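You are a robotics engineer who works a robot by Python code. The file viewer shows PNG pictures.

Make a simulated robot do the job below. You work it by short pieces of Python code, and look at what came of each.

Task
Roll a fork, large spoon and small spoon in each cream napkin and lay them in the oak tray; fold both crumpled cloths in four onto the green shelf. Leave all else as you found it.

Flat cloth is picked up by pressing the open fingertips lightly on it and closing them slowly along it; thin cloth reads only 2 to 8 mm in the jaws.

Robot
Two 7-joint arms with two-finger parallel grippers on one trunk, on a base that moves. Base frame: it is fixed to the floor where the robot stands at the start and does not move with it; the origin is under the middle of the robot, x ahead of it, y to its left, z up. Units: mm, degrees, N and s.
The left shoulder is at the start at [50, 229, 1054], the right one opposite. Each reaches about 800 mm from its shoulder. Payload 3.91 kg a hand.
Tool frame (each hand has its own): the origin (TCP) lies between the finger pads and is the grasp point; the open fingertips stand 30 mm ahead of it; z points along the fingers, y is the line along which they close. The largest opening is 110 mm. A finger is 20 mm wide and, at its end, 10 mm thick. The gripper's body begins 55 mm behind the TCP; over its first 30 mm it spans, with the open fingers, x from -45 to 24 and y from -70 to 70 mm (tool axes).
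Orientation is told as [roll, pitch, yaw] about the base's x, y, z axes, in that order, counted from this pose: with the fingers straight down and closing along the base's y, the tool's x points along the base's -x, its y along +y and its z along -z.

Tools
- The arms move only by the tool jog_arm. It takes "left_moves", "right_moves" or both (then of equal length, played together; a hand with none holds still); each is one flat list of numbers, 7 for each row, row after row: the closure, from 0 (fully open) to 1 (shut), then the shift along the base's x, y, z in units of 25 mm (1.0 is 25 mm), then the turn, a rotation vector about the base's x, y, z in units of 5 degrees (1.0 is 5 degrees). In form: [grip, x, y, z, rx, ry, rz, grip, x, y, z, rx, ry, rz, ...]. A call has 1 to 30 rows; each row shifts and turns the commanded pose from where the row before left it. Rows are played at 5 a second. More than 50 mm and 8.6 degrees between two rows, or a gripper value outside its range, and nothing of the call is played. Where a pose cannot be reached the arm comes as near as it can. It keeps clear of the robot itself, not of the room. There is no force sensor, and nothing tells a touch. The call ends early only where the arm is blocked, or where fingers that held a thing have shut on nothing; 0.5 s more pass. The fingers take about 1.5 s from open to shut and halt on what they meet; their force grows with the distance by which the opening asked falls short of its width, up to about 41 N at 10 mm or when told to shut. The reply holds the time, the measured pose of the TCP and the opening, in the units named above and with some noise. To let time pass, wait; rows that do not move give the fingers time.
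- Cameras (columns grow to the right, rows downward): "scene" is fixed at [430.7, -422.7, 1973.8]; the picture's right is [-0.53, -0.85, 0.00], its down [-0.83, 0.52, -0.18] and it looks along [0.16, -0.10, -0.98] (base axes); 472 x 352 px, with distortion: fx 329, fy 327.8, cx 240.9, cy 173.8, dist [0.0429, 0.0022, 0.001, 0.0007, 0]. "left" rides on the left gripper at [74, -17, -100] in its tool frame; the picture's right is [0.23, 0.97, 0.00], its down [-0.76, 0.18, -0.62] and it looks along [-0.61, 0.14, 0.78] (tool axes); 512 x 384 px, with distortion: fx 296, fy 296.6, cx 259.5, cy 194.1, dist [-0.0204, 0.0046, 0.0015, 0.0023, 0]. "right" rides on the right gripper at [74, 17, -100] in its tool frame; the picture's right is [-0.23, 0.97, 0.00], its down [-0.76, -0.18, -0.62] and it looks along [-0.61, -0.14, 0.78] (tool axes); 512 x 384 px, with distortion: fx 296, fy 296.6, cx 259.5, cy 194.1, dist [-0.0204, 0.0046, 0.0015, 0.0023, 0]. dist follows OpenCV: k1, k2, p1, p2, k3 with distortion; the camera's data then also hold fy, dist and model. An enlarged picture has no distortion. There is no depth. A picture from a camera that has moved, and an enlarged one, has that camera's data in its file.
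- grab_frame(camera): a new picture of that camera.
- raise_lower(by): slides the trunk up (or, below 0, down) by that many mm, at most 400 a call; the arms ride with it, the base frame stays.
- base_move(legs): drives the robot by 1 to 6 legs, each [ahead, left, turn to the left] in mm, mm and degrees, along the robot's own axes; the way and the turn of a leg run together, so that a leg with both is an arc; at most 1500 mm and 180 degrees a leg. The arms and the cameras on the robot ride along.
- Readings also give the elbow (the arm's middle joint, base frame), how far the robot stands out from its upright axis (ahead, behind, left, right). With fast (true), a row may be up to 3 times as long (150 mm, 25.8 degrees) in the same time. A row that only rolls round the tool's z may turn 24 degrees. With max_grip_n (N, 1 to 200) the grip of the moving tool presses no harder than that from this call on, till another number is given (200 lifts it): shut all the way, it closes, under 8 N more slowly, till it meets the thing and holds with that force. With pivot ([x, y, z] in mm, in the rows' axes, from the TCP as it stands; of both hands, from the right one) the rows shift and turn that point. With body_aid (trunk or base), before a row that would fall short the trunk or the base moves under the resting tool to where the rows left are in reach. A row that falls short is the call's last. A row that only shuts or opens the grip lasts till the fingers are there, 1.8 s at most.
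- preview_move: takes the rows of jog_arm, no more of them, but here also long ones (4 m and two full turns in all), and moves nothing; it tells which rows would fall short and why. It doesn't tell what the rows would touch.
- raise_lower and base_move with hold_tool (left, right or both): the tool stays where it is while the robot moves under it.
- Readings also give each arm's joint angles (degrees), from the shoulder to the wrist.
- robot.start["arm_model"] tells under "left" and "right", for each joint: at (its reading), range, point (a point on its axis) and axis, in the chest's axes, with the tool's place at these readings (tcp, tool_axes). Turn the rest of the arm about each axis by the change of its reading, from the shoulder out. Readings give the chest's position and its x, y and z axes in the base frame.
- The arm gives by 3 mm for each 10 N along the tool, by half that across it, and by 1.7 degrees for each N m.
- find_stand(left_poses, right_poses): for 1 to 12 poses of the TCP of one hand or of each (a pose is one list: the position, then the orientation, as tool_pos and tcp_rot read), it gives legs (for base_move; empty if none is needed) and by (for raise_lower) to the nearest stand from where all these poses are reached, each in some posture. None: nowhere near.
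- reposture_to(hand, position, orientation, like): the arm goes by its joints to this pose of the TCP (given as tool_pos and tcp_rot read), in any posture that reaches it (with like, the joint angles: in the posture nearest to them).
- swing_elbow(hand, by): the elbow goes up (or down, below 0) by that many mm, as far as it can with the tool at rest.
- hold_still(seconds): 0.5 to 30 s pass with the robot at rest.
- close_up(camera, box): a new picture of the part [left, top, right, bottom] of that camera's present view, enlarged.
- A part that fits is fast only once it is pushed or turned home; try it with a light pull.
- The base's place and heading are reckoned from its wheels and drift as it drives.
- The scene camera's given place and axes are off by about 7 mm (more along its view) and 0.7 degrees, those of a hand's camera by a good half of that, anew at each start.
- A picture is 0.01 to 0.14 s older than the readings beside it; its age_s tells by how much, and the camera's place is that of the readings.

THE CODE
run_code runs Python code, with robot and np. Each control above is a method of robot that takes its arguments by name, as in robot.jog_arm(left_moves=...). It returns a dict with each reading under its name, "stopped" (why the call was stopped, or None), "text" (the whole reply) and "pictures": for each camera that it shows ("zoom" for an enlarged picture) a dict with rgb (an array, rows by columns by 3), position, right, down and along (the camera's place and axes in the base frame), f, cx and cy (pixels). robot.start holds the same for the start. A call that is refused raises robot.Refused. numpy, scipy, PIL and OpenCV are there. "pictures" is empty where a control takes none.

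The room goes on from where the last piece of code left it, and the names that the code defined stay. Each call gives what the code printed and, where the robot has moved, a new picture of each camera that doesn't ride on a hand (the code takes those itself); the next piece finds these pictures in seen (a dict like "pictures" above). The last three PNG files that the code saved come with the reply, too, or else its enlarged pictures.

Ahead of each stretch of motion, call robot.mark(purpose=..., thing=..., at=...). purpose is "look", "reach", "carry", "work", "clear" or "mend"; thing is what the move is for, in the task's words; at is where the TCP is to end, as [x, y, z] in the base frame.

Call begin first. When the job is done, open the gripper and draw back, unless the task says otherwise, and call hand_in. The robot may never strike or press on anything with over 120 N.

Request:
begin()

```text
The code runs in /workdir/runs/start0.
time_s: 0.0
left_tool_pos: [452.1, -9.0, 943.2]
left_tcp_rot: [0.1, 0.1, -0.1]
left_gripper_width: 109.9
left_joint angles: [104.3, 11.8, -94.1, 85.8, -75.9, 90.0, -106.7]
left_elbow: [347.9, 272.9, 1128.9]
right_tool_pos: [60.3, -590.9, 993.2]
right_tcp_rot: [-0.2, 0.0, 0.4]
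right_gripper_width: 109.9
right_joint angles: [123.7, 25.4, 70.7, 109.8, -119.3, -82.8, -138.9]
right_elbow: [273.0, -378.9, 1210.1]
trunk travel left (down, up): [-274.0, 229.0]
robot x, y, heading: [-1.2, -0.0, -0.0]
stands out: [500.0, 300.0, 330.0, 660.0]
chest position: [0.0, 0.0, 1053.8]
chest axes: [[1.0, 0.0, 0.0], [0.0, 1.0, 0.0], [0.0, 0.0, 1.0]]
at 0 s; pictures: scene
```

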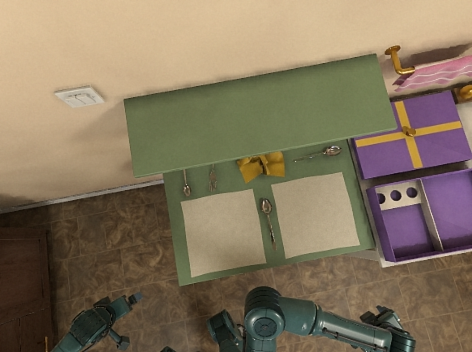

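```python
print(robot.start.keys())
for k,v in robot.start.items():
    if k not in ('pictures',): print(k, v)
from PIL import Image
def save(p, name, scale=1):
    im=Image.fromarray(np.asarray(p['rgb']).astype(np.uint8))
    if scale!=1: im=im.resize((int(im.width*scale),int(im.height*scale)),Image.LANCZOS)
    im.save(name)
for c in ['scene','left','right']:
    r=robot.grab_frame(camera=c)
    print(r['text'])
    p=r['pictures'][c]
    print({k:v for k,v in p.items() if k!='rgb'})
    save(p,c+'.png',2)
```

```text
dict_keys(['stopped', 'text', 'time_s', 'left_tool_pos', 'left_tcp_rot', 'left_gripper_width', 'left_joint angles', 'left_elbow', 'right_tool_pos', 'right_tcp_rot', 'right_gripper_width', 'right_joint angles', 'right_elbow', 'trunk travel left (down, up)', 'robot x, y, heading', 'stands out', 'chest position', 'chest axes', 'pictures', 'arm_model'])
stopped None
text time_s: 0.0
left_tool_pos: [452.1, -9.0, 943.2]
left_tcp_rot: [0.1, 0.1, -0.1]
left_gripper_width: 109.9
left_joint angles: [104.3, 11.8, -94.1, 85.8, -75.9, 90.0, -106.7]
left_elbow: [347.9, 272.9, 1128.9]
right_tool_pos: [60.3, -590.9, 993.2]
right_tcp_rot: [-0.2, 0.0, 0.4]
right_gripper_width: 109.9
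right_joint angles: [123.7, 25.4, 70.7, 109.8, -119.3, -82.8, -138.9]
right_elbow: [273.0, -378.9, 1210.1]
trunk travel left (down, up): [-274.0, 229.0]
robot x, y, heading: [-1.2, -0.0, -0.0]
stands out: [500.0, 300.0, 330.0, 660.0]
chest position: [0.0, 0.0, 1053.8]
chest axes: [[1.0, 0.0, 0.0], [0.0, 1.0, 0.0], [0.0, 0.0, 1.0]]
time_s 0.0
left_tool_pos [452.1, -9.0, 943.2]
left_tcp_rot [0.1, 0.1, -0.1]
left_gripper_width 109.9
left_joint angles [104.3, 11.8, -94.1, 85.8, -75.9, 90.0, -106.7]
left_elbow [347.9, 272.9, 1128.9]
right_tool_pos [60.3, -590.9, 993.2]
right_tcp_rot [-0.2, 0.0, 0.4]
right_gripper_width 109.9
right_joint angles [123.7, 25.4, 70.7, 109.8, -119.3, -82.8, -138.9]
right_elbow [273.0, -378.9, 1210.1]
trunk travel left (down, up) [-274.0, 229.0]
robot x, y, heading [-1.2, -0.0, -0.0]
stands out [500.0, 300.0, 330.0, 660.0]
chest position [0.0, 0.0, 1053.8]
chest axes [[1.0, 0.0, 0.0], [0.0, 1.0, 0.0], [0.0, 0.0, 1.0]]
arm_model {'left': {'at': [104.33, 11.8, -94.12, 85.76, -75.86, 90.01, -106.66], 'range': [[-66.0, 170.0], [-23.0, 147.0], [-147.0, 147.0], [2.0, 144.0], [-164.0, 164.0], [-115.0, 115.0], [-172.0, 172.0]], 'point': [[50.0, 164.6, 0.0], [50.0, 229.0, 0.0], [138.2, 248.0, 22.5], [348.3, 272.9, 74.7], [394.3, 186.4, 79.5], [452.4, -9.2, 79.2], [452.3, -9.1, 24.2]], 'axis': [[0.0, -1.0, 0.0], [-0.2475, 0.0, 0.9689], [-0.9484, -0.2045, -0.2422], [0.2326, 0.0703, -0.97], [-0.2849, 0.9585, 0.0011], [0.9585, 0.2849, -0.0013], [0.0016, -0.0009, 1.0]], 'slides': [False, False, False, False, False, False, False], 'tcp': [452.1, -9.0, -110.8], 'tool_axes': [[-1.0, 0.0018, 0.0017], [0.0018, 1.0, 0.0009], [-0.0016, 0.0009, -1.0]]}, 'right': {'at': [123.7, 25.41, 70.75, 109.77, -119.3, -82.79, -138.92], 'range': [[-66.0, 170.0], [-23.0, 147.0], [-147.0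, 147.0], [2.0, 144.0], [-164.0, 164.0], [-115.0, 115.0], [-172.0, 172.0]], 'point': [[50.0, -164.6, 0.0], [50.0, -229.0, 0.0], [119.9, -268.9, 46.6], [272.6, -379.1, 156.4], [211.8, -456.0, 154.3], [60.1, -590.1, 129.3], [60.1, -590.3, 74.3]], 'axis': [[0.0, -1.0, 0.0], [0.5549, 0.0, -0.8319], [0.7515, -0.429, 0.5012], [0.4062, -0.2978, -0.8639], [-0.7435, -0.6573, -0.1229], [-0.6621, 0.7494, -0.0031], [0.0001, -0.0041, -1.0]], 'slides': [False, False, False, False, False, False, False], 'tcp': [60.1, -590.9, -60.7], 'tool_axes': [[-1.0, -0.0066, -0.0001], [-0.0066, 1.0, -0.0041], [0.0001, -0.0041, -1.0]]}}
taken
{'position': array([ 430.7, -422.7, 1973.8]), 'right': array([-0.5315, -0.8471,  0.    ]), 'down': array([-0.8325,  0.5223, -0.1849]), 'along': array([ 0.1566, -0.0983, -0.9828]), 'f': 329.0, 'cx': 240.9, 'cy': 173.8, 'fy': 327.8, 'dist': array([0.0429, 0.0022, 0.001 , 0.0007, 0.    ]), 'model': 'radial', 'age_s': 0.111}
taken
{'position': array([ 379.8,  -25.7, 1043.4]), 'right': array([-2.249e-01,  9.744e-01,  8.000e-04]), 'down': array([0.7627, 0.1755, 0.6226]), 'along': array([ 0.6065,  0.1406, -0.7825]), 'f': 296.0, 'cx': 259.5, 'cy': 194.1, 'fy': 296.6, 'dist': array([-0.0204,  0.0046,  0.0015,  0.0023,  0.    ]), 'model': 'radial', 'age_s': 0.034}
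taken
{'position': array([ -13.9, -574.3, 1093. ]), 'right': array([ 0.2214,  0.9752, -0.0041]), 'down': array([ 0.7621, -0.1704,  0.6247]), 'along': array([ 0.6085, -0.1413, -0.7809]), 'f': 296.0, 'cx': 259.5, 'cy': 194.1, 'fy': 296.6, 'dist': array([-0.0204,  0.0046,  0.0015,  0.0023,  0.    ]), 'model': 'radial', 'age_s': 0.038}
at 0 s; pictures: scene.png, left.png, right.png
```

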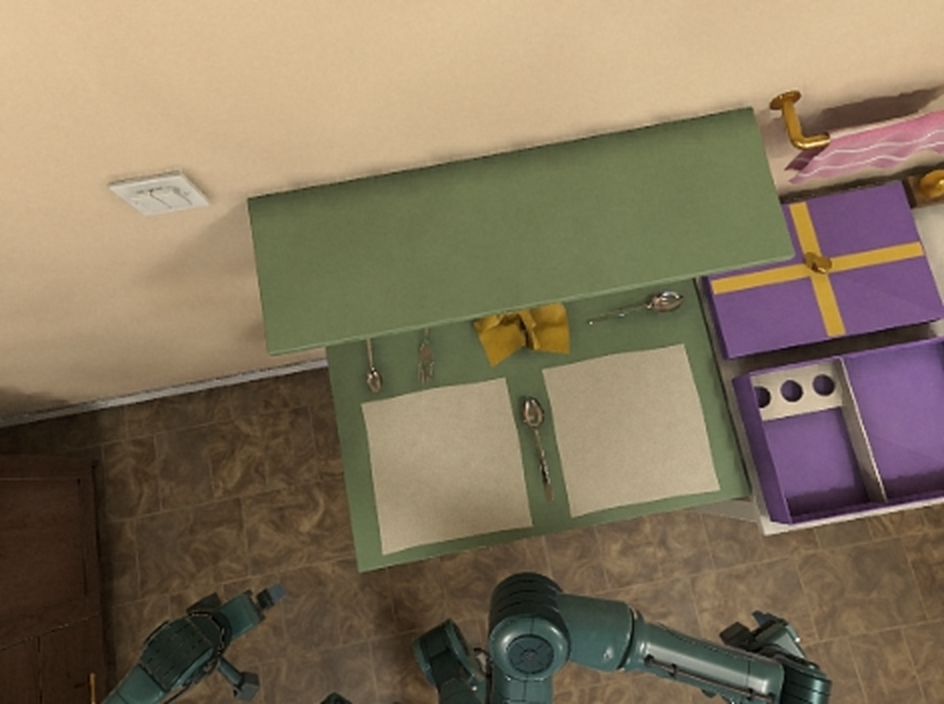

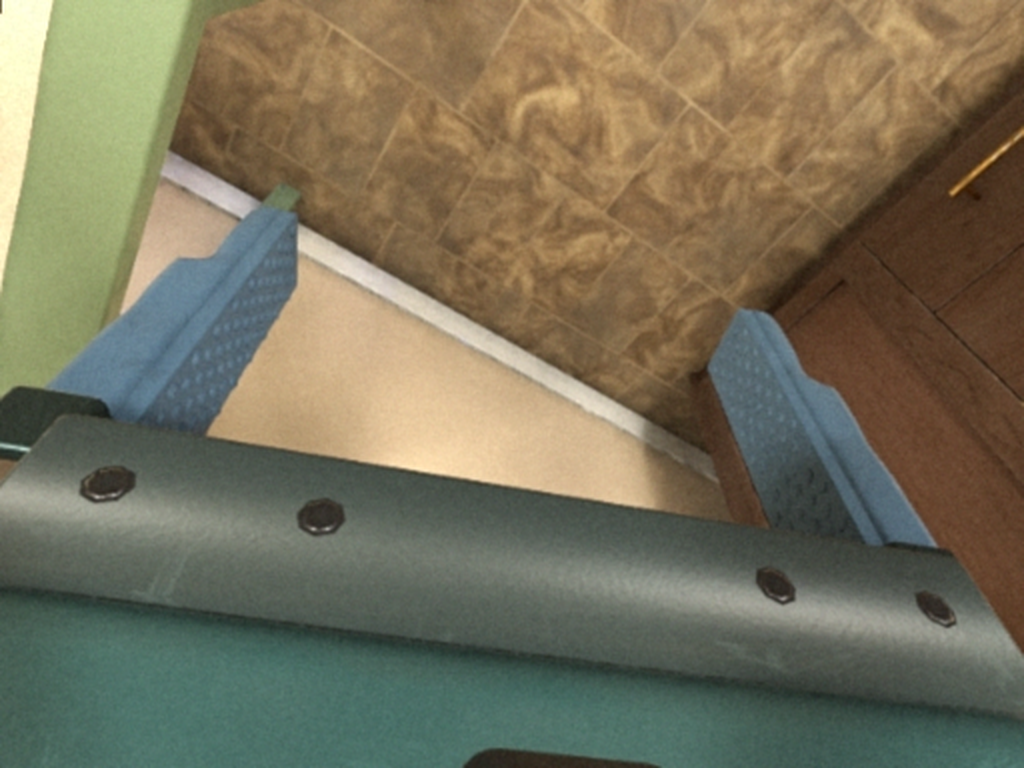

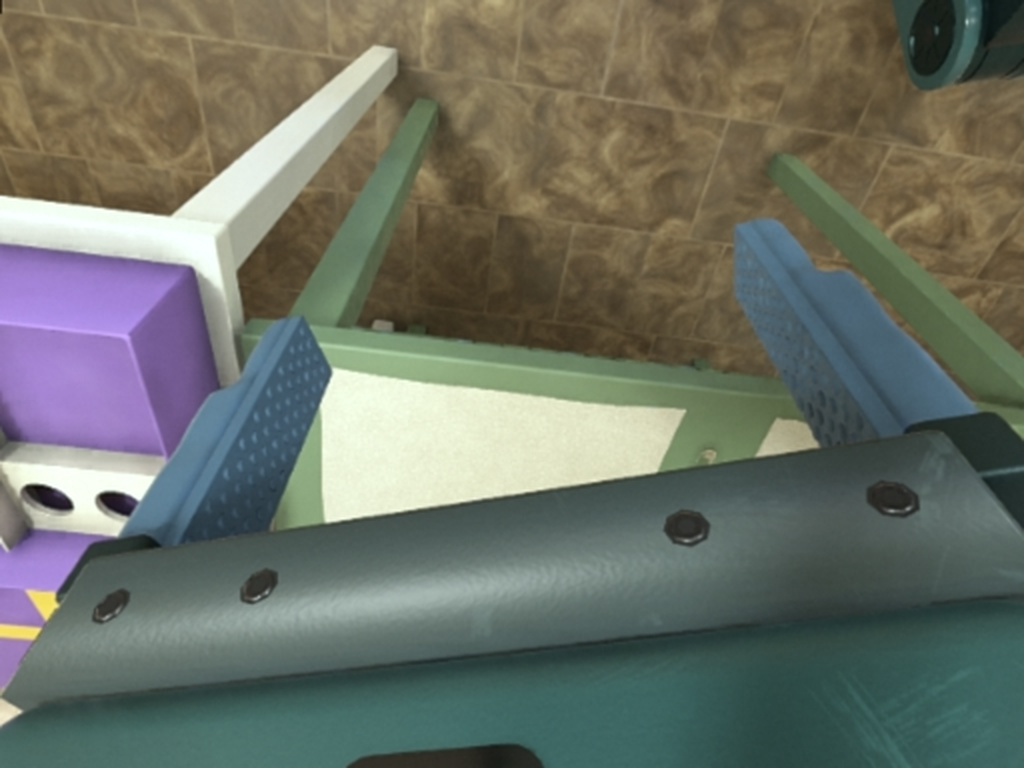

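```python
r=robot.close_up(camera='scene',box=[150,110,390,290]); p=r['pictures']['zoom']; print(p['rgb'].shape,{k:v for k,v in p.items() if k!='rgb'}); save(p,'z1.png',2)
r=robot.close_up(camera='scene',box=[160,140,280,230]); p=r['pictures']['zoom']; save(p,'z2.png',2)
r=robot.close_up(camera='scene',box=[240,120,360,210]); p=r['pictures']['zoom']; save(p,'z3.png',2)
```

```text
(351, 472, 3) {'position': array([ 430.7, -422.7, 1973.8]), 'right': array([-0.5315, -0.8471,  0.    ]), 'down': array([-0.8325,  0.5223, -0.1849]), 'along': array([ 0.1566, -0.0983, -0.9828]), 'f': 642.1, 'cx': 180.3, 'cy': 124.7, 'age_s': 0.111}
at 0 s; pictures: z1.png, z2.png, z3.png
```

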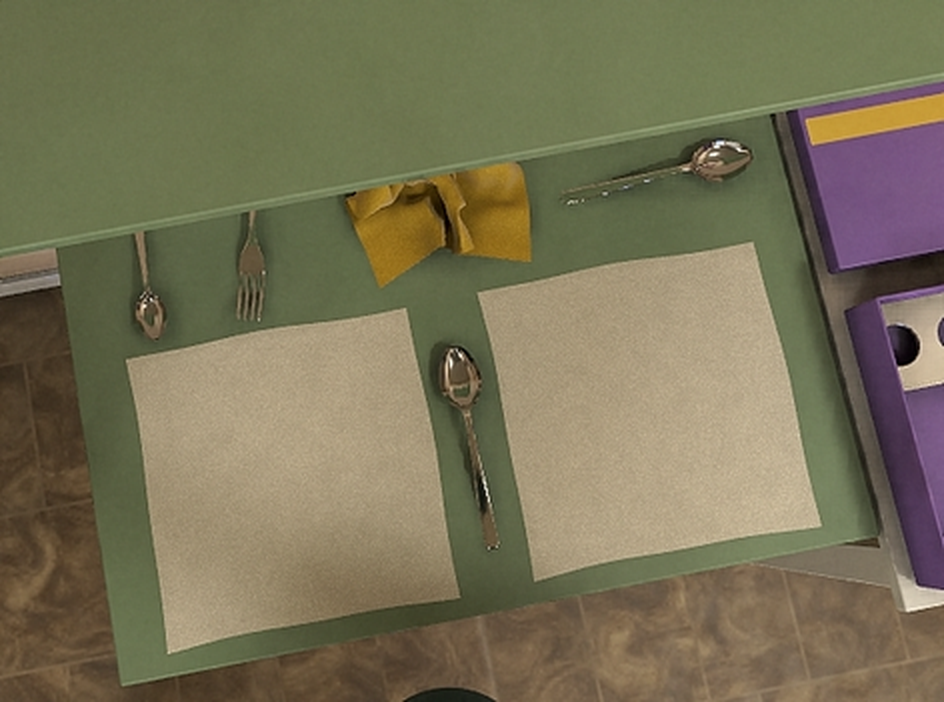

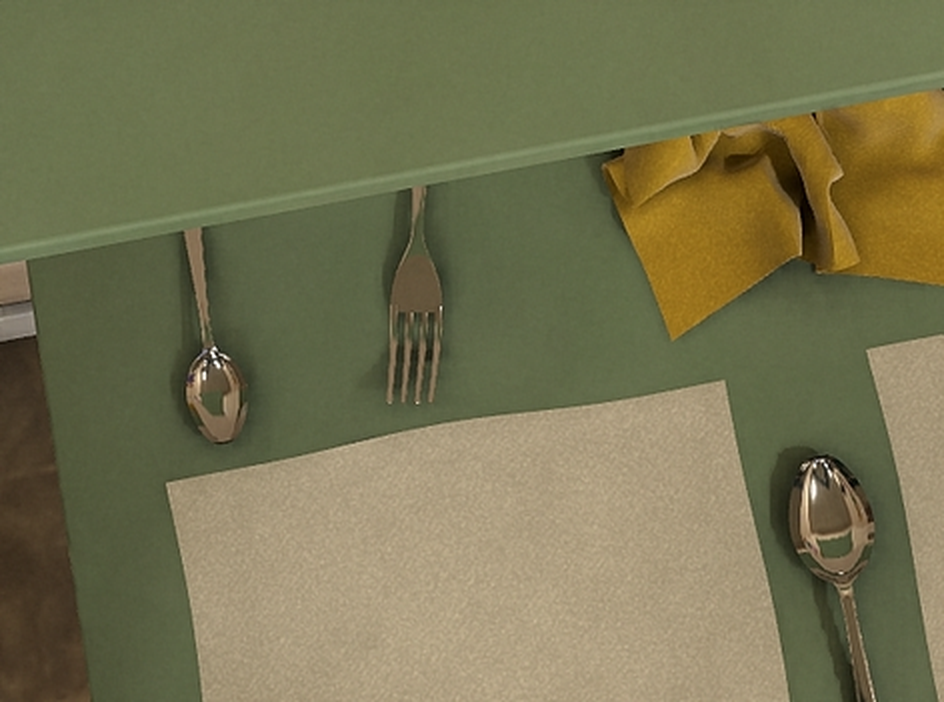

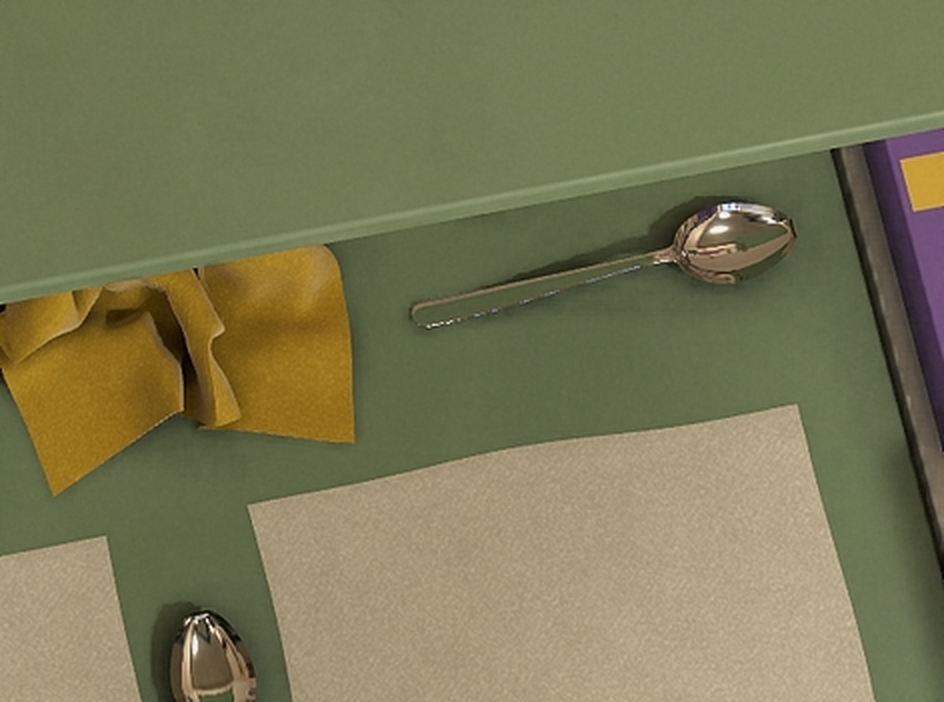

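```python
import cv2
from scipy.spatial.transform import Rotation as Rot
np.set_printoptions(precision=1,suppress=True,linewidth=150)
def ray(p,u,v):
    fx=p['f']; fy=p.get('fy',fx)
    if 'dist' in p:
        K=np.array([[fx,0,p['cx']],[0,fy,p['cy']],[0,0,1.]])
        xy=cv2.undistortPoints(np.array([[[u,v]]],float),K,np.array(p['dist'],float))[0,0]
    else: xy=[(u-p['cx'])/fx,(v-p['cy'])/fy]
    d=xy[0]*np.array(p['right'])+xy[1]*np.array(p['down'])+np.array(p['along'])
    return np.array(p['position'],float), d/np.linalg.norm(d)
def onz(p,u,v,z):
    o,d=ray(p,u,v); return o+d*(z-o[2])/d[2]
def tri(*obs):
    A=np.zeros((3,3));b=np.zeros(3);rs=[]
    for p,u,v in obs:
        o,d=ray(p,u,v); M=np.eye(3)-np.outer(d,d);A+=M;b+=M@o;rs.append((M,o))
    x=np.linalg.solve(A,b); return x,[round(float(np.linalg.norm(M@(x-o))),1) for M,o in rs]
def proj(p,X):
    X=np.atleast_2d(np.array(X,float))-np.array(p['position'])
    c=np.stack([X@p['right'],X@p['down'],X@p['along']],1)
    fx=p['f']; fy=p.get('fy',fx)
    K=np.array([[fx,0,p['cx']],[0,fy,p['cy']],[0,0,1.]])
    uv=cv2.projectPoints(c,np.zeros(3),np.zeros(3),K,np.array(p.get('dist',np.zeros(5)),float))[0][:,0]
    return uv
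def grab(c): return robot.grab_frame(camera=c)['pictures'][c]
def zoom(c,box): return robot.close_up(camera=c,box=list(map(float,box)))['pictures']['zoom']
S0=grab('scene');L0=grab('left');R0=grab('right')
Z1=zoom('scene',[150,110,390,290])
h=lambda u:(u+0.5)/2-0.5
print('napR near-left',tri((Z1,h(534),h(581)),(R0,h(686),h(409))))
print('napL near-right',tri((Z1,h(459),h(598)),(R0,h(777),h(418))))
print('napR near-right',tri((Z1,h(821),h(526)),(R0,h(332),h(368))))
print('spoon end',tri((Z1,h(493),h(549)),(R0,h(710),h(450))))
print('leg floor',onz(R0,h(425),h(103),0),onz(R0,h(785),h(156),0),onz(L0,h(290),h(186),0))
ZR=zoom('right',[100,130,420,370]); save(ZR,'z1.png',2)
```

```text
napR near-left (array([ 280.2, -517. ,  770.8]), [3.7, 3.7])
napL near-right (array([ 304.4, -451.7,  769.1]), [4.5, 4.5])
napR near-right (array([ 184.7, -754.3,  780.8]), [6.0, 6.0])
spoon end (array([ 324. , -501.2,  772.1]), [4.0, 4.0])
leg floor [ 190.6 -792.1    0. ] [ 418.2 -186.7    0. ] [ 831.1 -340.9    0. ]
at 0 s; pictures: z1.png
```

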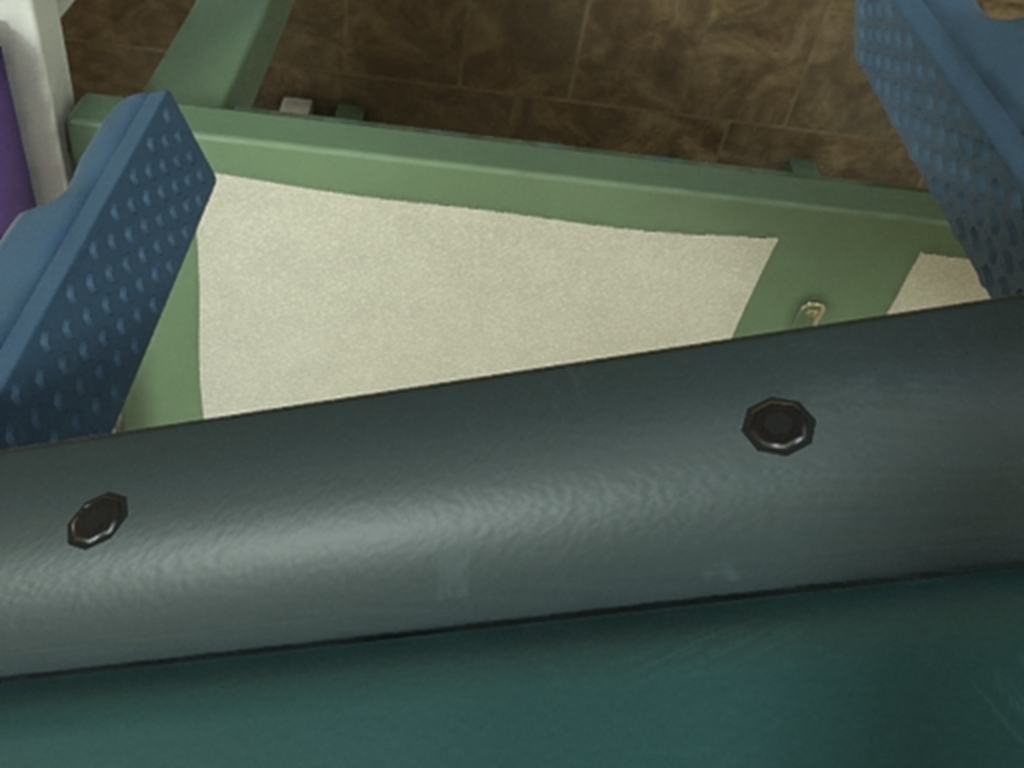

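```python
ZT=770
for n,(u,v) in dict(tFL=(121,686),tFR=(880,533),tL=(57,248),tR=(772,115),nL1=(167,653),nL2=(459,598),nL3=(407,309),nL4=(127,359),nR1=(534,581),nR2=(821,526),nR3=(753,242),nR4=(478,293),sp1a=(493,549),sp1b=(456,345),sp2a=(562,198),sp2b=(753,156),sm=(153,339),fork=(248,321)).items():
    print(n,onz(Z1,h(u),h(v),ZT))
for z in (1100,1200,1300,1400):
    print(z,[onz(S0,h(u),h(v),z) for u,v in [(270,352),(795,258),(753,107),(248,198)]])
print('wall base',onz(S0,h(0),h(432),0),onz(S0,h(320),h(374),0))
print('wall base L',onz(L0,h(165),h(152),0),onz(L0,h(712),h(455),0))
print('cabinet',onz(L0,h(770),h(312),0), onz(L0,h(1020),h(70),0))
Z=zoom('scene',[100,30,420,270]); save(Z,'z1.png',2)
Z=zoom('scene',[330,20,472,280]); save(Z,'z2.png',2)
```

```text
tFL [ 399.9 -149.3  770. ]
tFR [ 146.5 -805.5  770. ]
tL [ 778.3 -298.3  770. ]
tR [ 523.2 -952.8  770. ]
nL1 [ 402.5 -198.7  770. ]
nL2 [ 303.  -447.5  770. ]
nL3 [ 551.3 -549.6  770. ]
nL4 [ 651.  -301.5  770. ]
nR1 [ 279.3 -513.5  770. ]
nR2 [ 180.3 -763.4  770. ]
nR3 [ 430.1 -864.2  770. ]
nR4 [ 528.4 -614.9  770. ]
sp1a [ 322.9 -497.4  770. ]
sp1b [ 498.  -570.3  770. ]
sp2a [ 562.9 -733.6  770. ]
sp2b [ 499.3 -913.3  770. ]
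sm [ 654.3 -331.8  770. ]
fork [ 621.4 -416.4  770. ]
1100 [array([ 717.2, -265.5, 1100. ]), array([ 449.1, -940.6, 1100. ]), array([  662.9, -1025.9,  1100. ]), array([ 926.8, -346. , 1100. ])]
1200 [array([ 684.4, -283.5, 1200. ]), array([ 447. , -881.3, 1200. ]), array([ 636.4, -956.8, 1200. ]), array([ 870.1, -354.8, 1200. ])]
1300 [array([ 651.6, -301.5, 1300. ]), array([ 444.9, -822.1, 1300. ]), array([ 609.8, -887.8, 1300. ]), array([ 813.3, -363.6, 1300. ])]
1400 [array([ 618.8, -319.5, 1400. ]), array([ 442.8, -762.8, 1400. ]), array([ 583.2, -818.8, 1400. ]), array([ 756.5, -372.3, 1400. ])]
wall base [1282.4  704.2    0. ] [ 938.4 -162.1    0. ]
wall base L [ 817.3 -553.1    0. ] [1285.3  672.5    0. ]
cabinet [878.1 615.8   0. ] [377.5 790.6   0. ]
at 0 s; pictures: z1.png, z2.png
```

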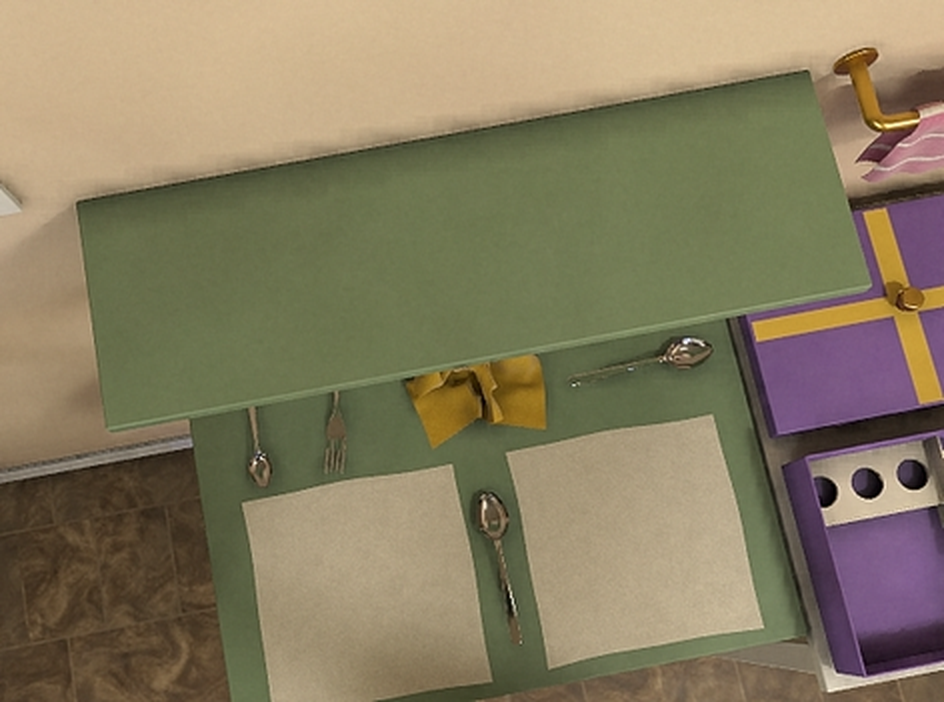

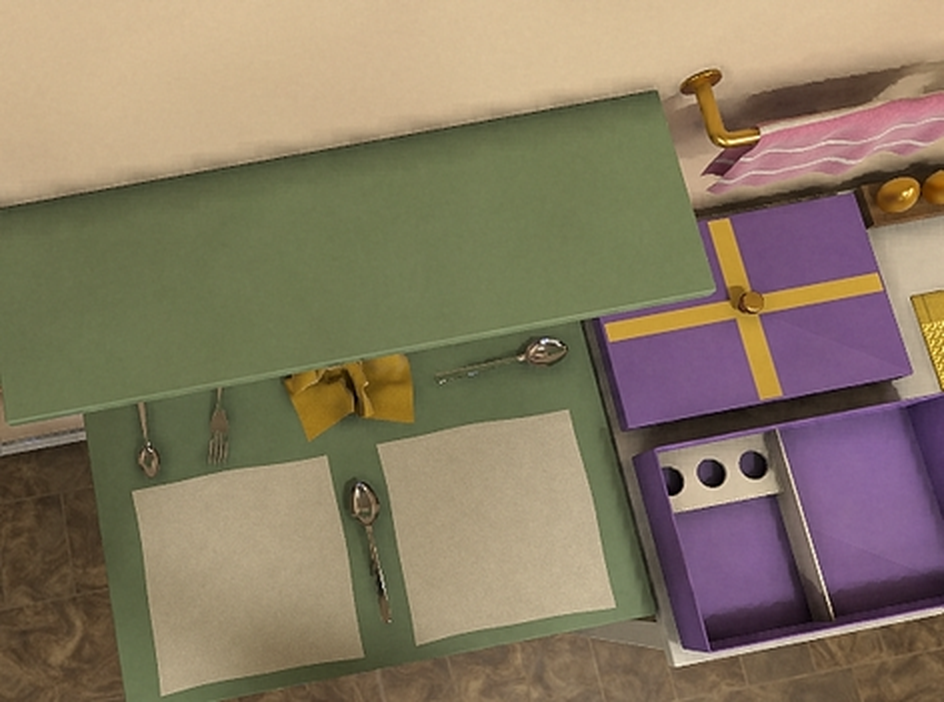

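```python
Z=zoom('scene',[382,60,472,180]); save(Z,'z1.png',2)
Z=zoom('scene',[0,200,200,352]); save(Z,'z2.png',2)
Z=zoom('scene',[180,230,472,352]); save(Z,'z3.png',2)
```

```text
at 0 s; pictures: z1.png, z2.png, z3.png
```

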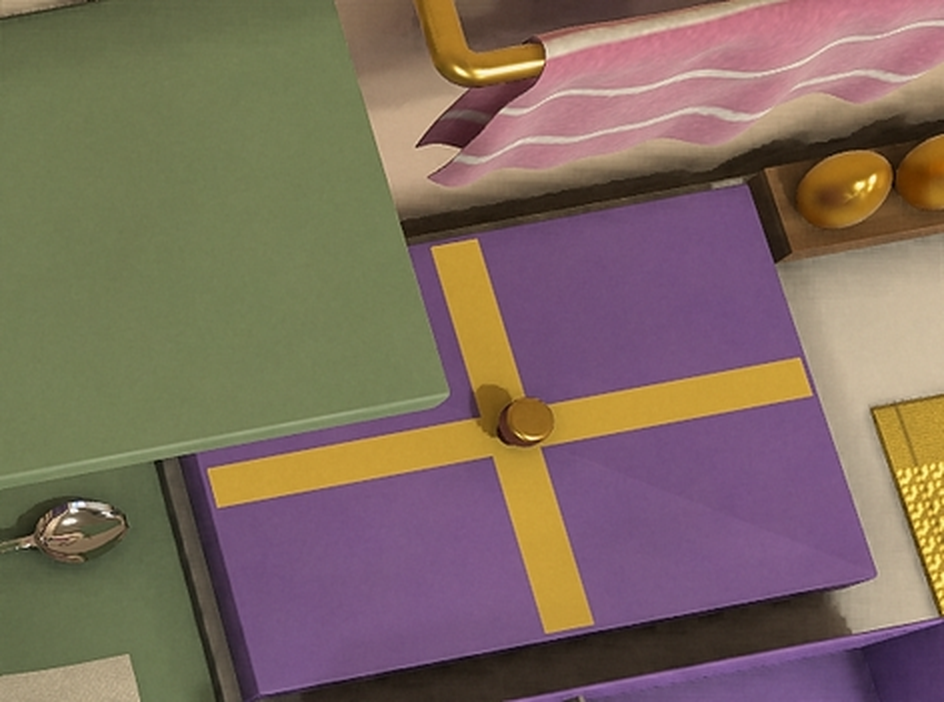

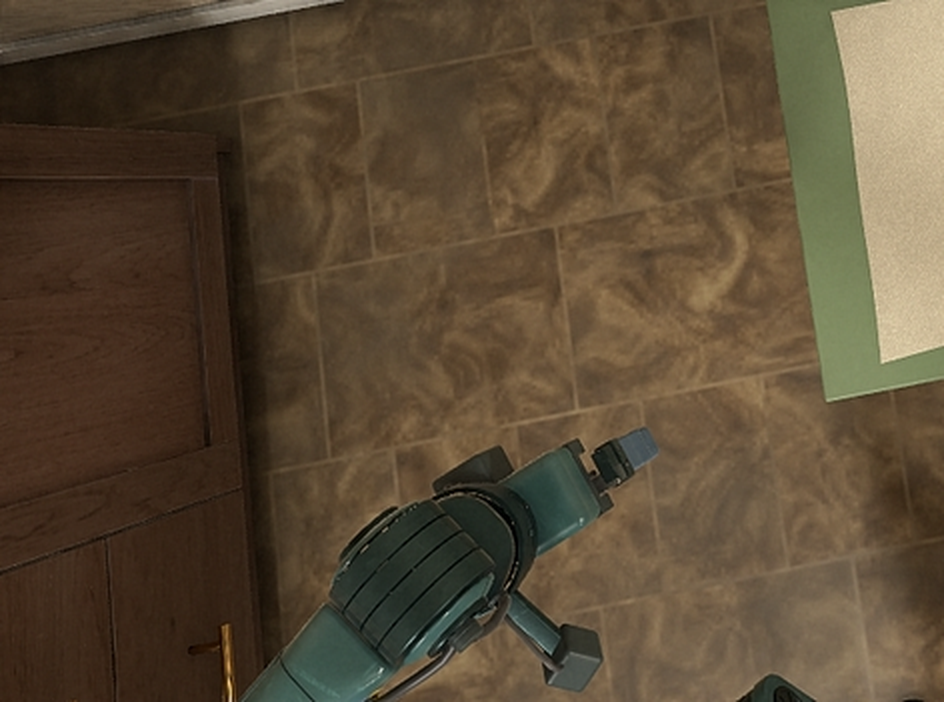

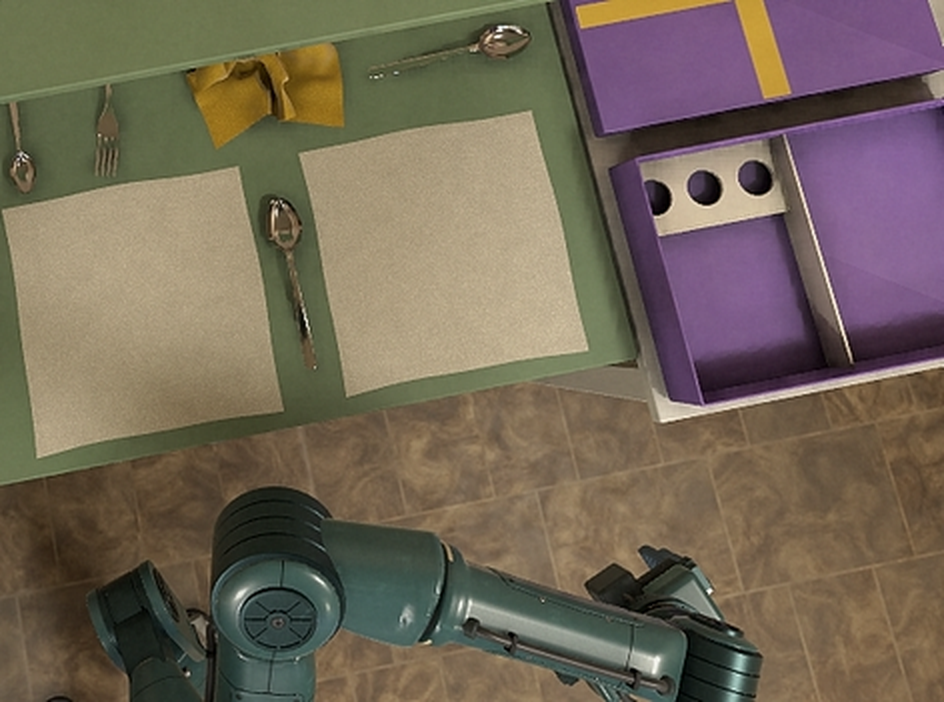

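```python
TH=np.radians(-21.2)
RT=Rot.from_rotvec([0,0,TH]).as_matrix()
def T2B(p): return RT@np.array(p,float)
def B2T(p): return RT.T@np.array(p,float)
R0m=np.diag([-1.,1,-1])
def rpy2R(r): return Rot.from_euler('xyz',r,degrees=True).as_matrix()@R0m
def R2rpy(R): return Rot.from_matrix(R@R0m).as_euler('xyz',degrees=True)
ST={}
def upd(r):
    for k,v in r.items():
        if k not in('pictures','text'): ST[k]=v
    return r
upd(robot.start)
def pose(hd):
    return B2T(ST[hd+'_tool_pos']), RT.T@rpy2R(ST[hd+'_tcp_rot'])
def show():
    for hd in('left','right'):
        p,R=pose(hd); print(hd,p,R2rpy(R),'w',ST[hd+'_gripper_width'],'q',ST[hd+'_joint angles'],'elb',B2T(ST[hd+'_elbow']))
    b=ST['robot x, y, heading']; print('base',B2T([b[0],b[1],0])[:2],round(b[2]-np.degrees(TH),1),'chest z',ST['chest position'][2],'t',ST['time_s'],'stopped',ST['stopped'],'out',ST['stands out'])
def leg_to(u,v,hdg=0):
    b=ST['robot x, y, heading']; tgt=T2B([u,v,0])[:2]; a=np.radians(b[2])
    d=np.array([[np.cos(a),np.sin(a)],[-np.sin(a),np.cos(a)]])@(tgt-np.array(b[:2]))
    th=np.radians(hdg)+TH-a
    if abs(th)>1e-4:
        V=np.array([[np.sin(th),-(1-np.cos(th))],[1-np.cos(th),np.sin(th)]])/th
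        d=np.linalg.solve(V,d)
    return [float(d[0]),float(d[1]),float(np.degrees(th))]
def onT(p,u,v,z=None): return B2T(onz(p,u,v,ZT if z is None else z))
def triT(*o):
    x,e=tri(*o); return B2T(x),e
def projT(p,X): return proj(p,np.atleast_2d(np.array(X,float))@RT.T)
for n,(u,v) in dict(tFL=(121,686),tFR=(880,533),tL=(57,248),tR=(772,115),nL1=(167,653),nL2=(459,598),nL3=(407,309),nL4=(127,359),nR1=(534,581),nR2=(821,526),nR3=(753,242),nR4=(478,293),sp1a=(493,549),sp1b=(456,345),sp2a=(562,198),sp2b=(753,156),sm=(153,339),fork=(248,321)).items():
    print(n,onT(Z1,h(u),h(v)))
leg=leg_to(85,-345); print(leg)
robot.mark(purpose='reach',thing='the table with the napkins and cutlery',at=T2B([537,-354,943]).tolist())
r=upd(robot.base_move(legs=[leg])); print(r['text']); show()
L=grab('left');R=grab('right'); save(L,'left.png',2); save(R,'right.png',2)
```

```text
tFL [426.9   5.4 770. ]
tFR [ 427.8 -698.   770. ]
tL [833.5   3.3 770. ]
tR [ 832.3 -699.1  770. ]
nL1 [447.1 -39.7 770. ]
nL2 [ 444.3 -307.7  770. ]
nL3 [ 712.7 -313.1  770. ]
nL4 [716.  -45.7 770. ]
nR1 [ 446.1 -377.7  770. ]
nR2 [ 444.1 -646.5  770. ]
nR3 [ 713.5 -650.2  770. ]
nR4 [ 715.  -382.2  770. ]
sp1a [ 480.9 -347.   770. ]
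sp1b [ 670.5 -351.7  770. ]
sp2a [ 790.1 -480.4  770. ]
sp2b [ 795.8 -670.9  770. ]
sm [730.  -72.7 770. ]
fork [ 729.9 -163.5  770. ]
[21.387607454522627, -356.5583164682992, -21.200000000000003]
time_s: 3.9
left_tool_pos: [374.5, -522.7, 943.3]
left_tcp_rot: [0.1, 0.1, -21.4]
left_gripper_width: 109.9
left_joint angles: [104.3, 11.8, -94.1, 85.8, -75.9, 90.0, -106.7]
left_elbow: [380.0, -222.0, 1129.0]
right_tool_pos: [-201.8, -922.7, 993.3]
right_tcp_rot: [-0.2, 0.0, -20.9]
right_gripper_width: 109.9
right_joint angles: [123.7, 25.4, 70.7, 109.8, -119.3, -82.8, -138.9]
right_elbow: [73.0, -801.9, 1210.0]
trunk travel left (down, up): [-274.0, 229.0]
robot x, y, heading: [-41.6, -351.0, -21.4]
stands out: [500.0, 300.0, 330.0, 660.0]
chest position: [-43.7, -350.2, 1053.7]
chest axes: [[0.9319, -0.3627, -0.0002], [0.3627, 0.9319, -0.0001], [0.0002, 0.0001, 1.0]]
left [ 538.2 -351.9  943.3] [ 0.1  0.1 -0.2] w 109.9 q [104.3, 11.8, -94.1, 85.8, -75.9, 90.0, -106.7] elb [ 434.6  -69.6 1129. ]
right [ 145.5 -933.2  993.3] [-0.2  0.   0.3] w 109.9 q [123.7, 25.4, 70.7, 109.8, -119.3, -82.8, -138.9] elb [ 358.  -721.2 1210. ]
base [  88.1 -342.3] -0.2 chest z 1053.7 t 3.9 stopped None out [500.0, 300.0, 330.0, 660.0]
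at 4 s; pictures: scene, left.png, right.png
```

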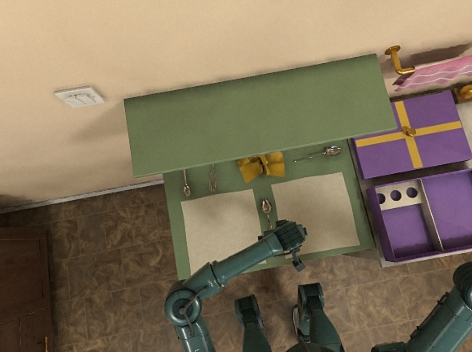

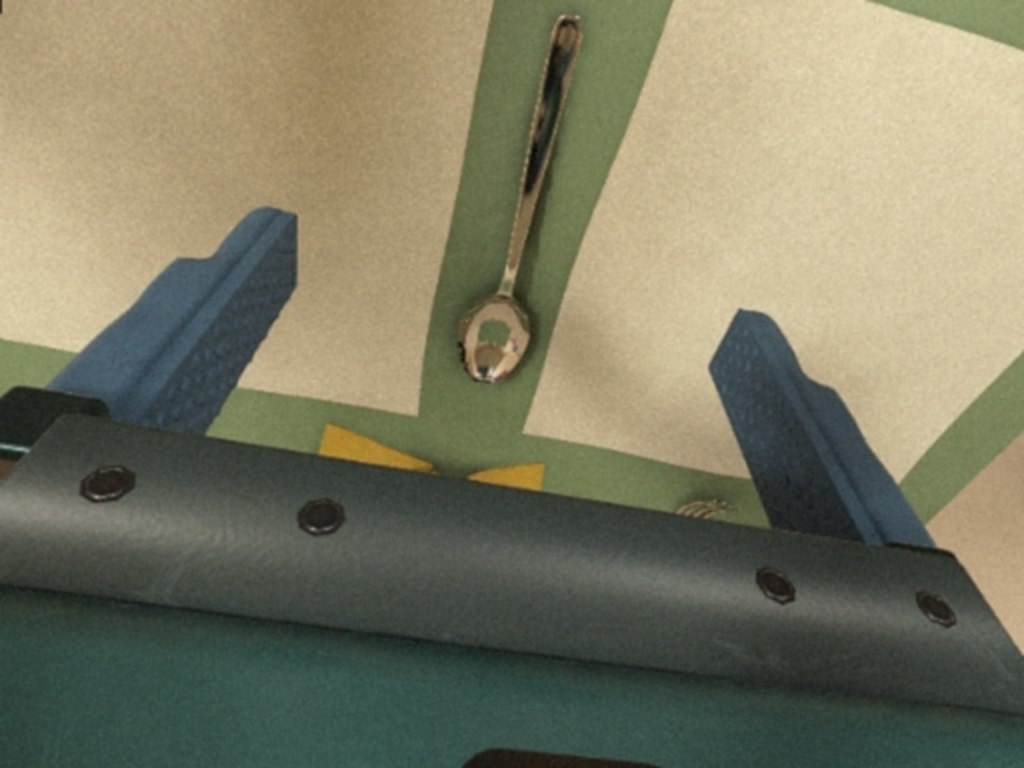

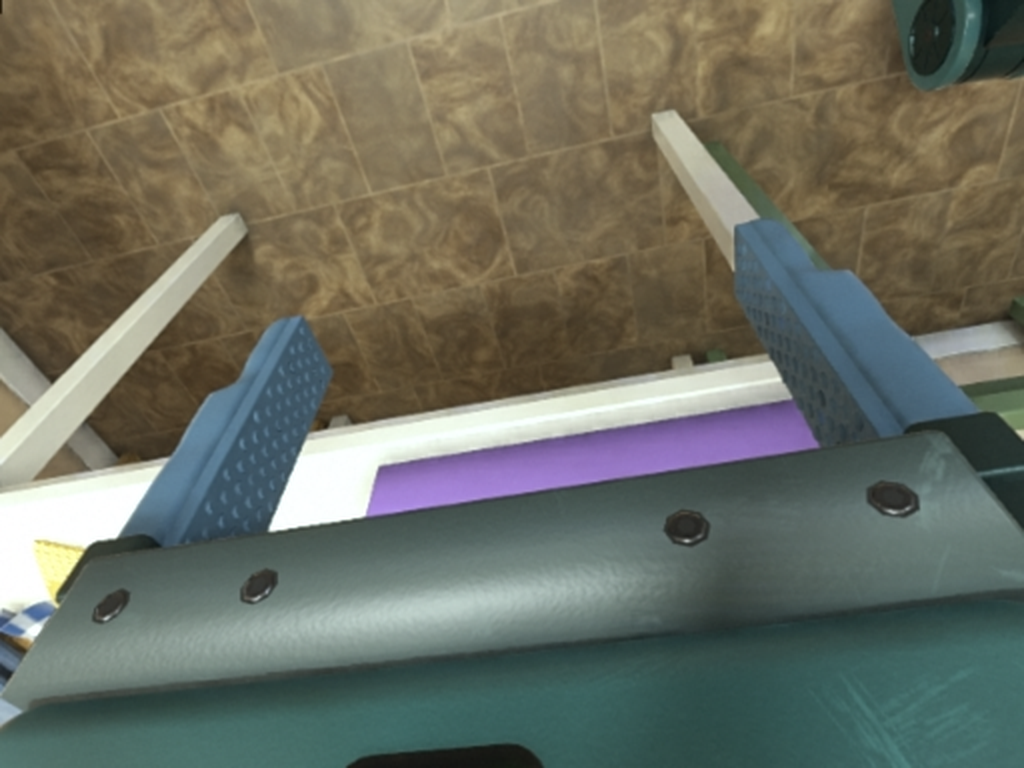

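```python
from scipy.spatial.transform import Slerp
from scipy.interpolate import PchipInterpolator, CubicSpline
CMD={}
def sync(hd=None):
    for k in ([hd] if hd else ['left','right']):
        p,R=pose(k); g=CMD[k][2] if k in CMD else 0.
        CMD[k]=(p,R,g)
sync()
def G(w): return float(np.clip(1-w/110.,0,1))
def asR(o):
    o=np.array(o,float); return o if o.shape==(3,3) else rpy2R(o)
def dense(start,wps,step=40,rstep=7.5,n=None):
    """wps: list of (pos, rot, grip); smooth (pchip) path through them, returns row poses"""
    P=[start[0]]+[np.array(w[0],float) for w in wps]; Rs=[start[1]]+[asR(w[1]) for w in wps]; gs=[start[2]]+[w[2] for w in wps]
    t=[0]
    for i in range(len(wps)):
        st=wps[i][3] if len(wps[i])>3 else step
        a=np.degrees(Rot.from_matrix(Rs[i+1]@Rs[i].T).magnitude())
        t.append(t[-1]+max(np.linalg.norm(P[i+1]-P[i])/st,a/(rstep*min(1,st/25)),0.3))
    t=np.array(t); f=PchipInterpolator(t,np.array(P)) if len(t)>2 else (lambda s:P[0]+(P[1]-P[0])*s/t[1])
    sl=Slerp(t,Rot.from_matrix(np.array(Rs)))
    N=n or int(np.ceil(t[-1]))
    while True:
        s=np.linspace(0,t[-1],N+1); s[-1]=t[-1]
        out=[(np.array(f(x)),sl(x).as_matrix(),float(np.interp(x,t,gs))) for x in s]
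        ok=all(np.linalg.norm(a[0]-b[0])<49 and np.degrees(Rot.from_matrix(a[1]@b[1].T).magnitude())<8.5 for a,b in zip(out,out[1:]))
        if ok or n: return out[1:]
        N+=1
def torows(start,seq):
    rows=[];p,R=start[0],start[1]
    for q,Q,g in seq:
        rows+=[float(g)]+(RT@(q-p)/25).tolist()+(RT@Rot.from_matrix(Q@R.T).as_rotvec(degrees=True)/5).tolist(); p,R=q,Q
    return rows
def play(left=None,right=None,preview=False,**kw):
    seqs={k:list(v) for k,v in (('left',left),('right',right)) if v}
    N=max(len(v) for v in seqs.values())
    for v in seqs.values(): v+= [v[-1]]*(N-len(v))
    if preview:
        r=robot.preview_move(**{k+'_moves':torows(CMD[k],v[:30] if N<=30 else [v[i] for i in np.linspace(0,N-1,30).astype(int)]) for k,v in seqs.items()}); print('PREVIEW',r['text']); return r
    nch=int(np.ceil(N/30)); cs=int(np.ceil(N/nch))
    for i in range(0,N,cs):
        r=upd(robot.jog_arm(**{k+'_moves':torows(CMD[k],v[i:i+cs]) for k,v in seqs.items()},**kw))
        for k,v in seqs.items(): CMD[k]=v[min(i+cs,N)-1]
        if r['stopped']:
            print('STOPPED',r['stopped']); print(r['text'])
            for k in seqs: sync(k)
            return r
    for k in seqs:
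        p,R=pose(k); e=p-CMD[k][0]; a=np.degrees(Rot.from_matrix(R@CMD[k][1].T).magnitude())
        print(k,'at',p,R2rpy(R),'w',ST[k+'_gripper_width'],'err',e,round(a,1))
    return r
def go(left=None,right=None,step=40,preview=False,**kw):
    s={k:dense(CMD[k],v,step) for k,v in (('left',left),('right',right)) if v}
    if len(s)==2:
        N=max(len(v) for v in s.values())
        s={k:dense(CMD[k],v,step,n=N) for k,v in (('left',left),('right',right))}
    return play(preview=preview,**s,**kw)
def grip(left=None,right=None,**kw):
    return play(**{k:[(CMD[k][0],CMD[k][1],g)] for k,g in (('left',left),('right',right)) if g is not None},**kw)
def mark(purpose,thing,at): robot.mark(purpose=purpose,thing=thing,at=[float(x) for x in T2B(at)])
def savehand(p,name,scale=2):
    Image.fromarray(np.asarray(p['rgb']).astype(np.uint8)).resize((int(p['rgb'].shape[1]*scale),int(p['rgb'].shape[0]*scale)),Image.LANCZOS).save(name)
wp=[([580,-270,960],[0,-38,0],0.)]
go(left=wp,preview=True)
print(rpy2R([0,-38,0]))
```

```text
PREVIEW every row is in reach
[[-0.8  0.   0.6]
 [ 0.   1.   0. ]
 [-0.6  0.  -0.8]]
at 4 s; pictures: scene
```

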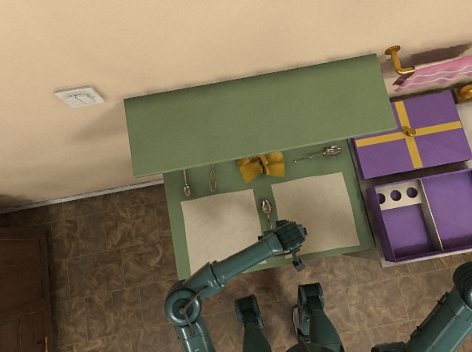

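```python
mark('look','the oak tray and the cutlery under the shelf',[590,-290,970])
go(left=[([590,-290,970],[0,-38,0],0.)])
L1=grab('left'); 
def savef(p,name,scale=2):
    save(p,name,scale)
save(L1,'left.png',2)
Image.open('left.png').rotate(180).save('left_r.png')
```

```text
left at [ 589.5 -290.9  970. ] [  0.1 -38.2  -0.1] w 109.9 err [-0.5 -0.9  0. ] 0.2
at 5 s; pictures: scene, left.png, left_r.png
```

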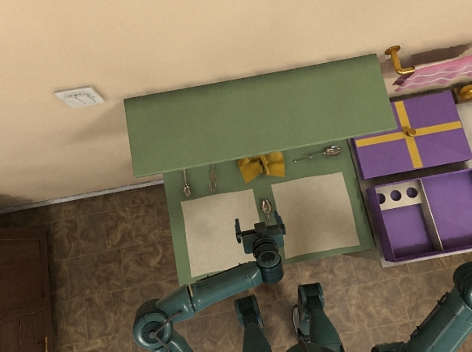

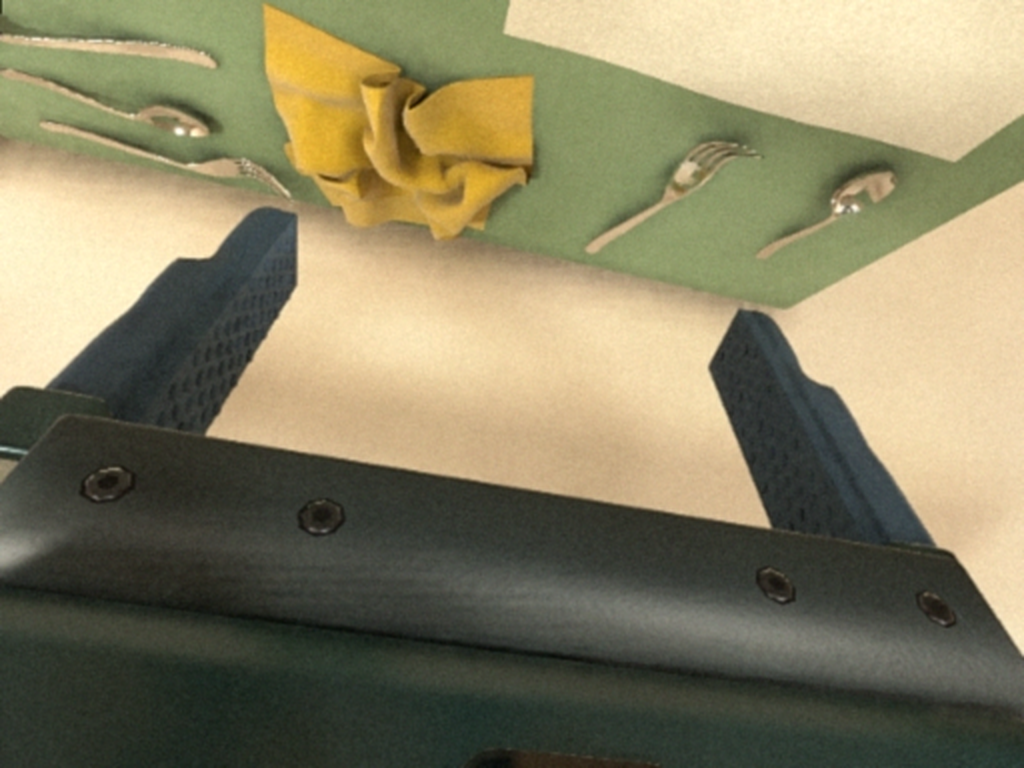

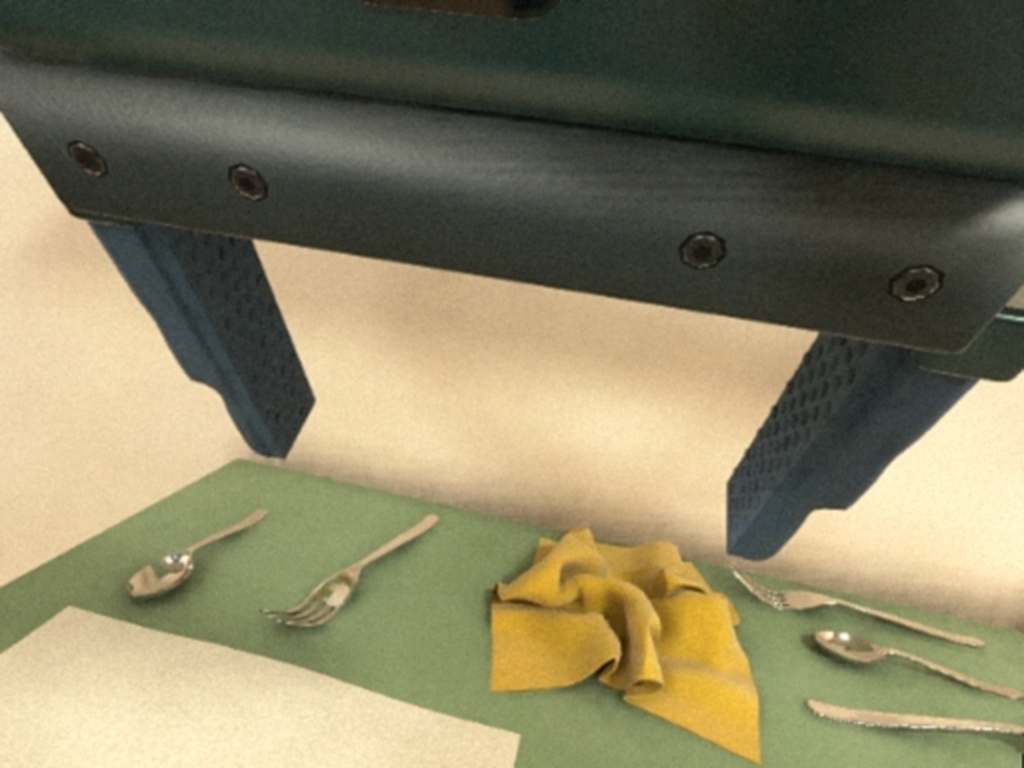

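```python
Z=zoom('right',[0,230,160,384]); save(Z,'z1.png',2)
R=grab('right')
print(onT(R,h(20),h(620)),onT(R,h(35),h(541)),onT(R,h(230),h(218),0),onT(R,h(665),h(113),0), onT(R,h(0),h(345),0),onT(R,h(110),h(465),0))
print('back corner',onT(L1,h(790),h(308)))
S=grab('scene')
print(onT(S,471,100),onT(S,471,250),onT(S,381,266))
```

```text
[  508.2 -1555.3   770. ] [  397.  -1441.2   770. ] [  385.9 -1570.      0. ] [ 383.5 -735.4    0. ] [  536.  -2243.7     0. ] [  934.2 -2245.5     0. ]
back corner [928.3  -4.9 770. ]
[  893.2 -1192.8   770. ] [  359.2 -1017.4   770. ] [ 361.2 -699.7  770. ]
at 5 s; pictures: z1.png
```

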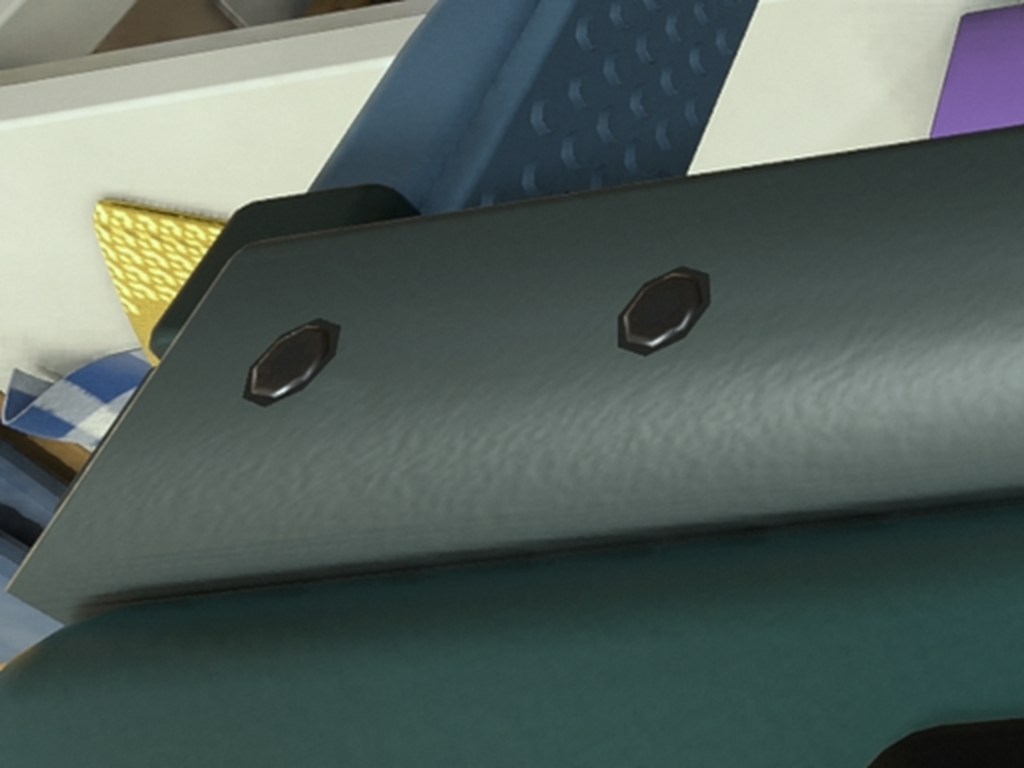

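```python
wp=[([360,-830,1110],[0,-30,-52],0.)]
r=go(right=wp,preview=True)
if 'every row' in r['text']:
    mark('look','the oak tray and the second crumpled cloth',wp[0][0])
    go(right=wp)
    R1=grab('right'); save(R1,'right.png',2); Image.open('right.png').rotate(180).save('right.png')
    show()
```

```text
PREVIEW every row is in reach
right at [ 360.6 -830.8 1109.8] [  0.2 -30.  -52.1] w 109.9 err [ 0.6 -0.8 -0.2] 0.2
left [ 589.3 -291.1  970.2] [  0.2 -38.1  -0.1] w 109.9 q [111.5, 25.2, -101.5, 109.2, -110.7, 78.1, -92.2] elb [ 406.4    0.1 1155.9]
right [ 360.6 -830.8 1109.8] [  0.2 -30.  -52.1] w 109.9 q [108.6, -15.9, 56.9, 121.7, -100.0, -96.2, -59.8] elb [ 419.4 -503.3 1160.9]
base [  88.2 -342.6] -0.2 chest z 1053.7 t 7.7 stopped None out [530.0, 300.0, 400.0, 550.0]
at 8 s; pictures: scene, right.png
```

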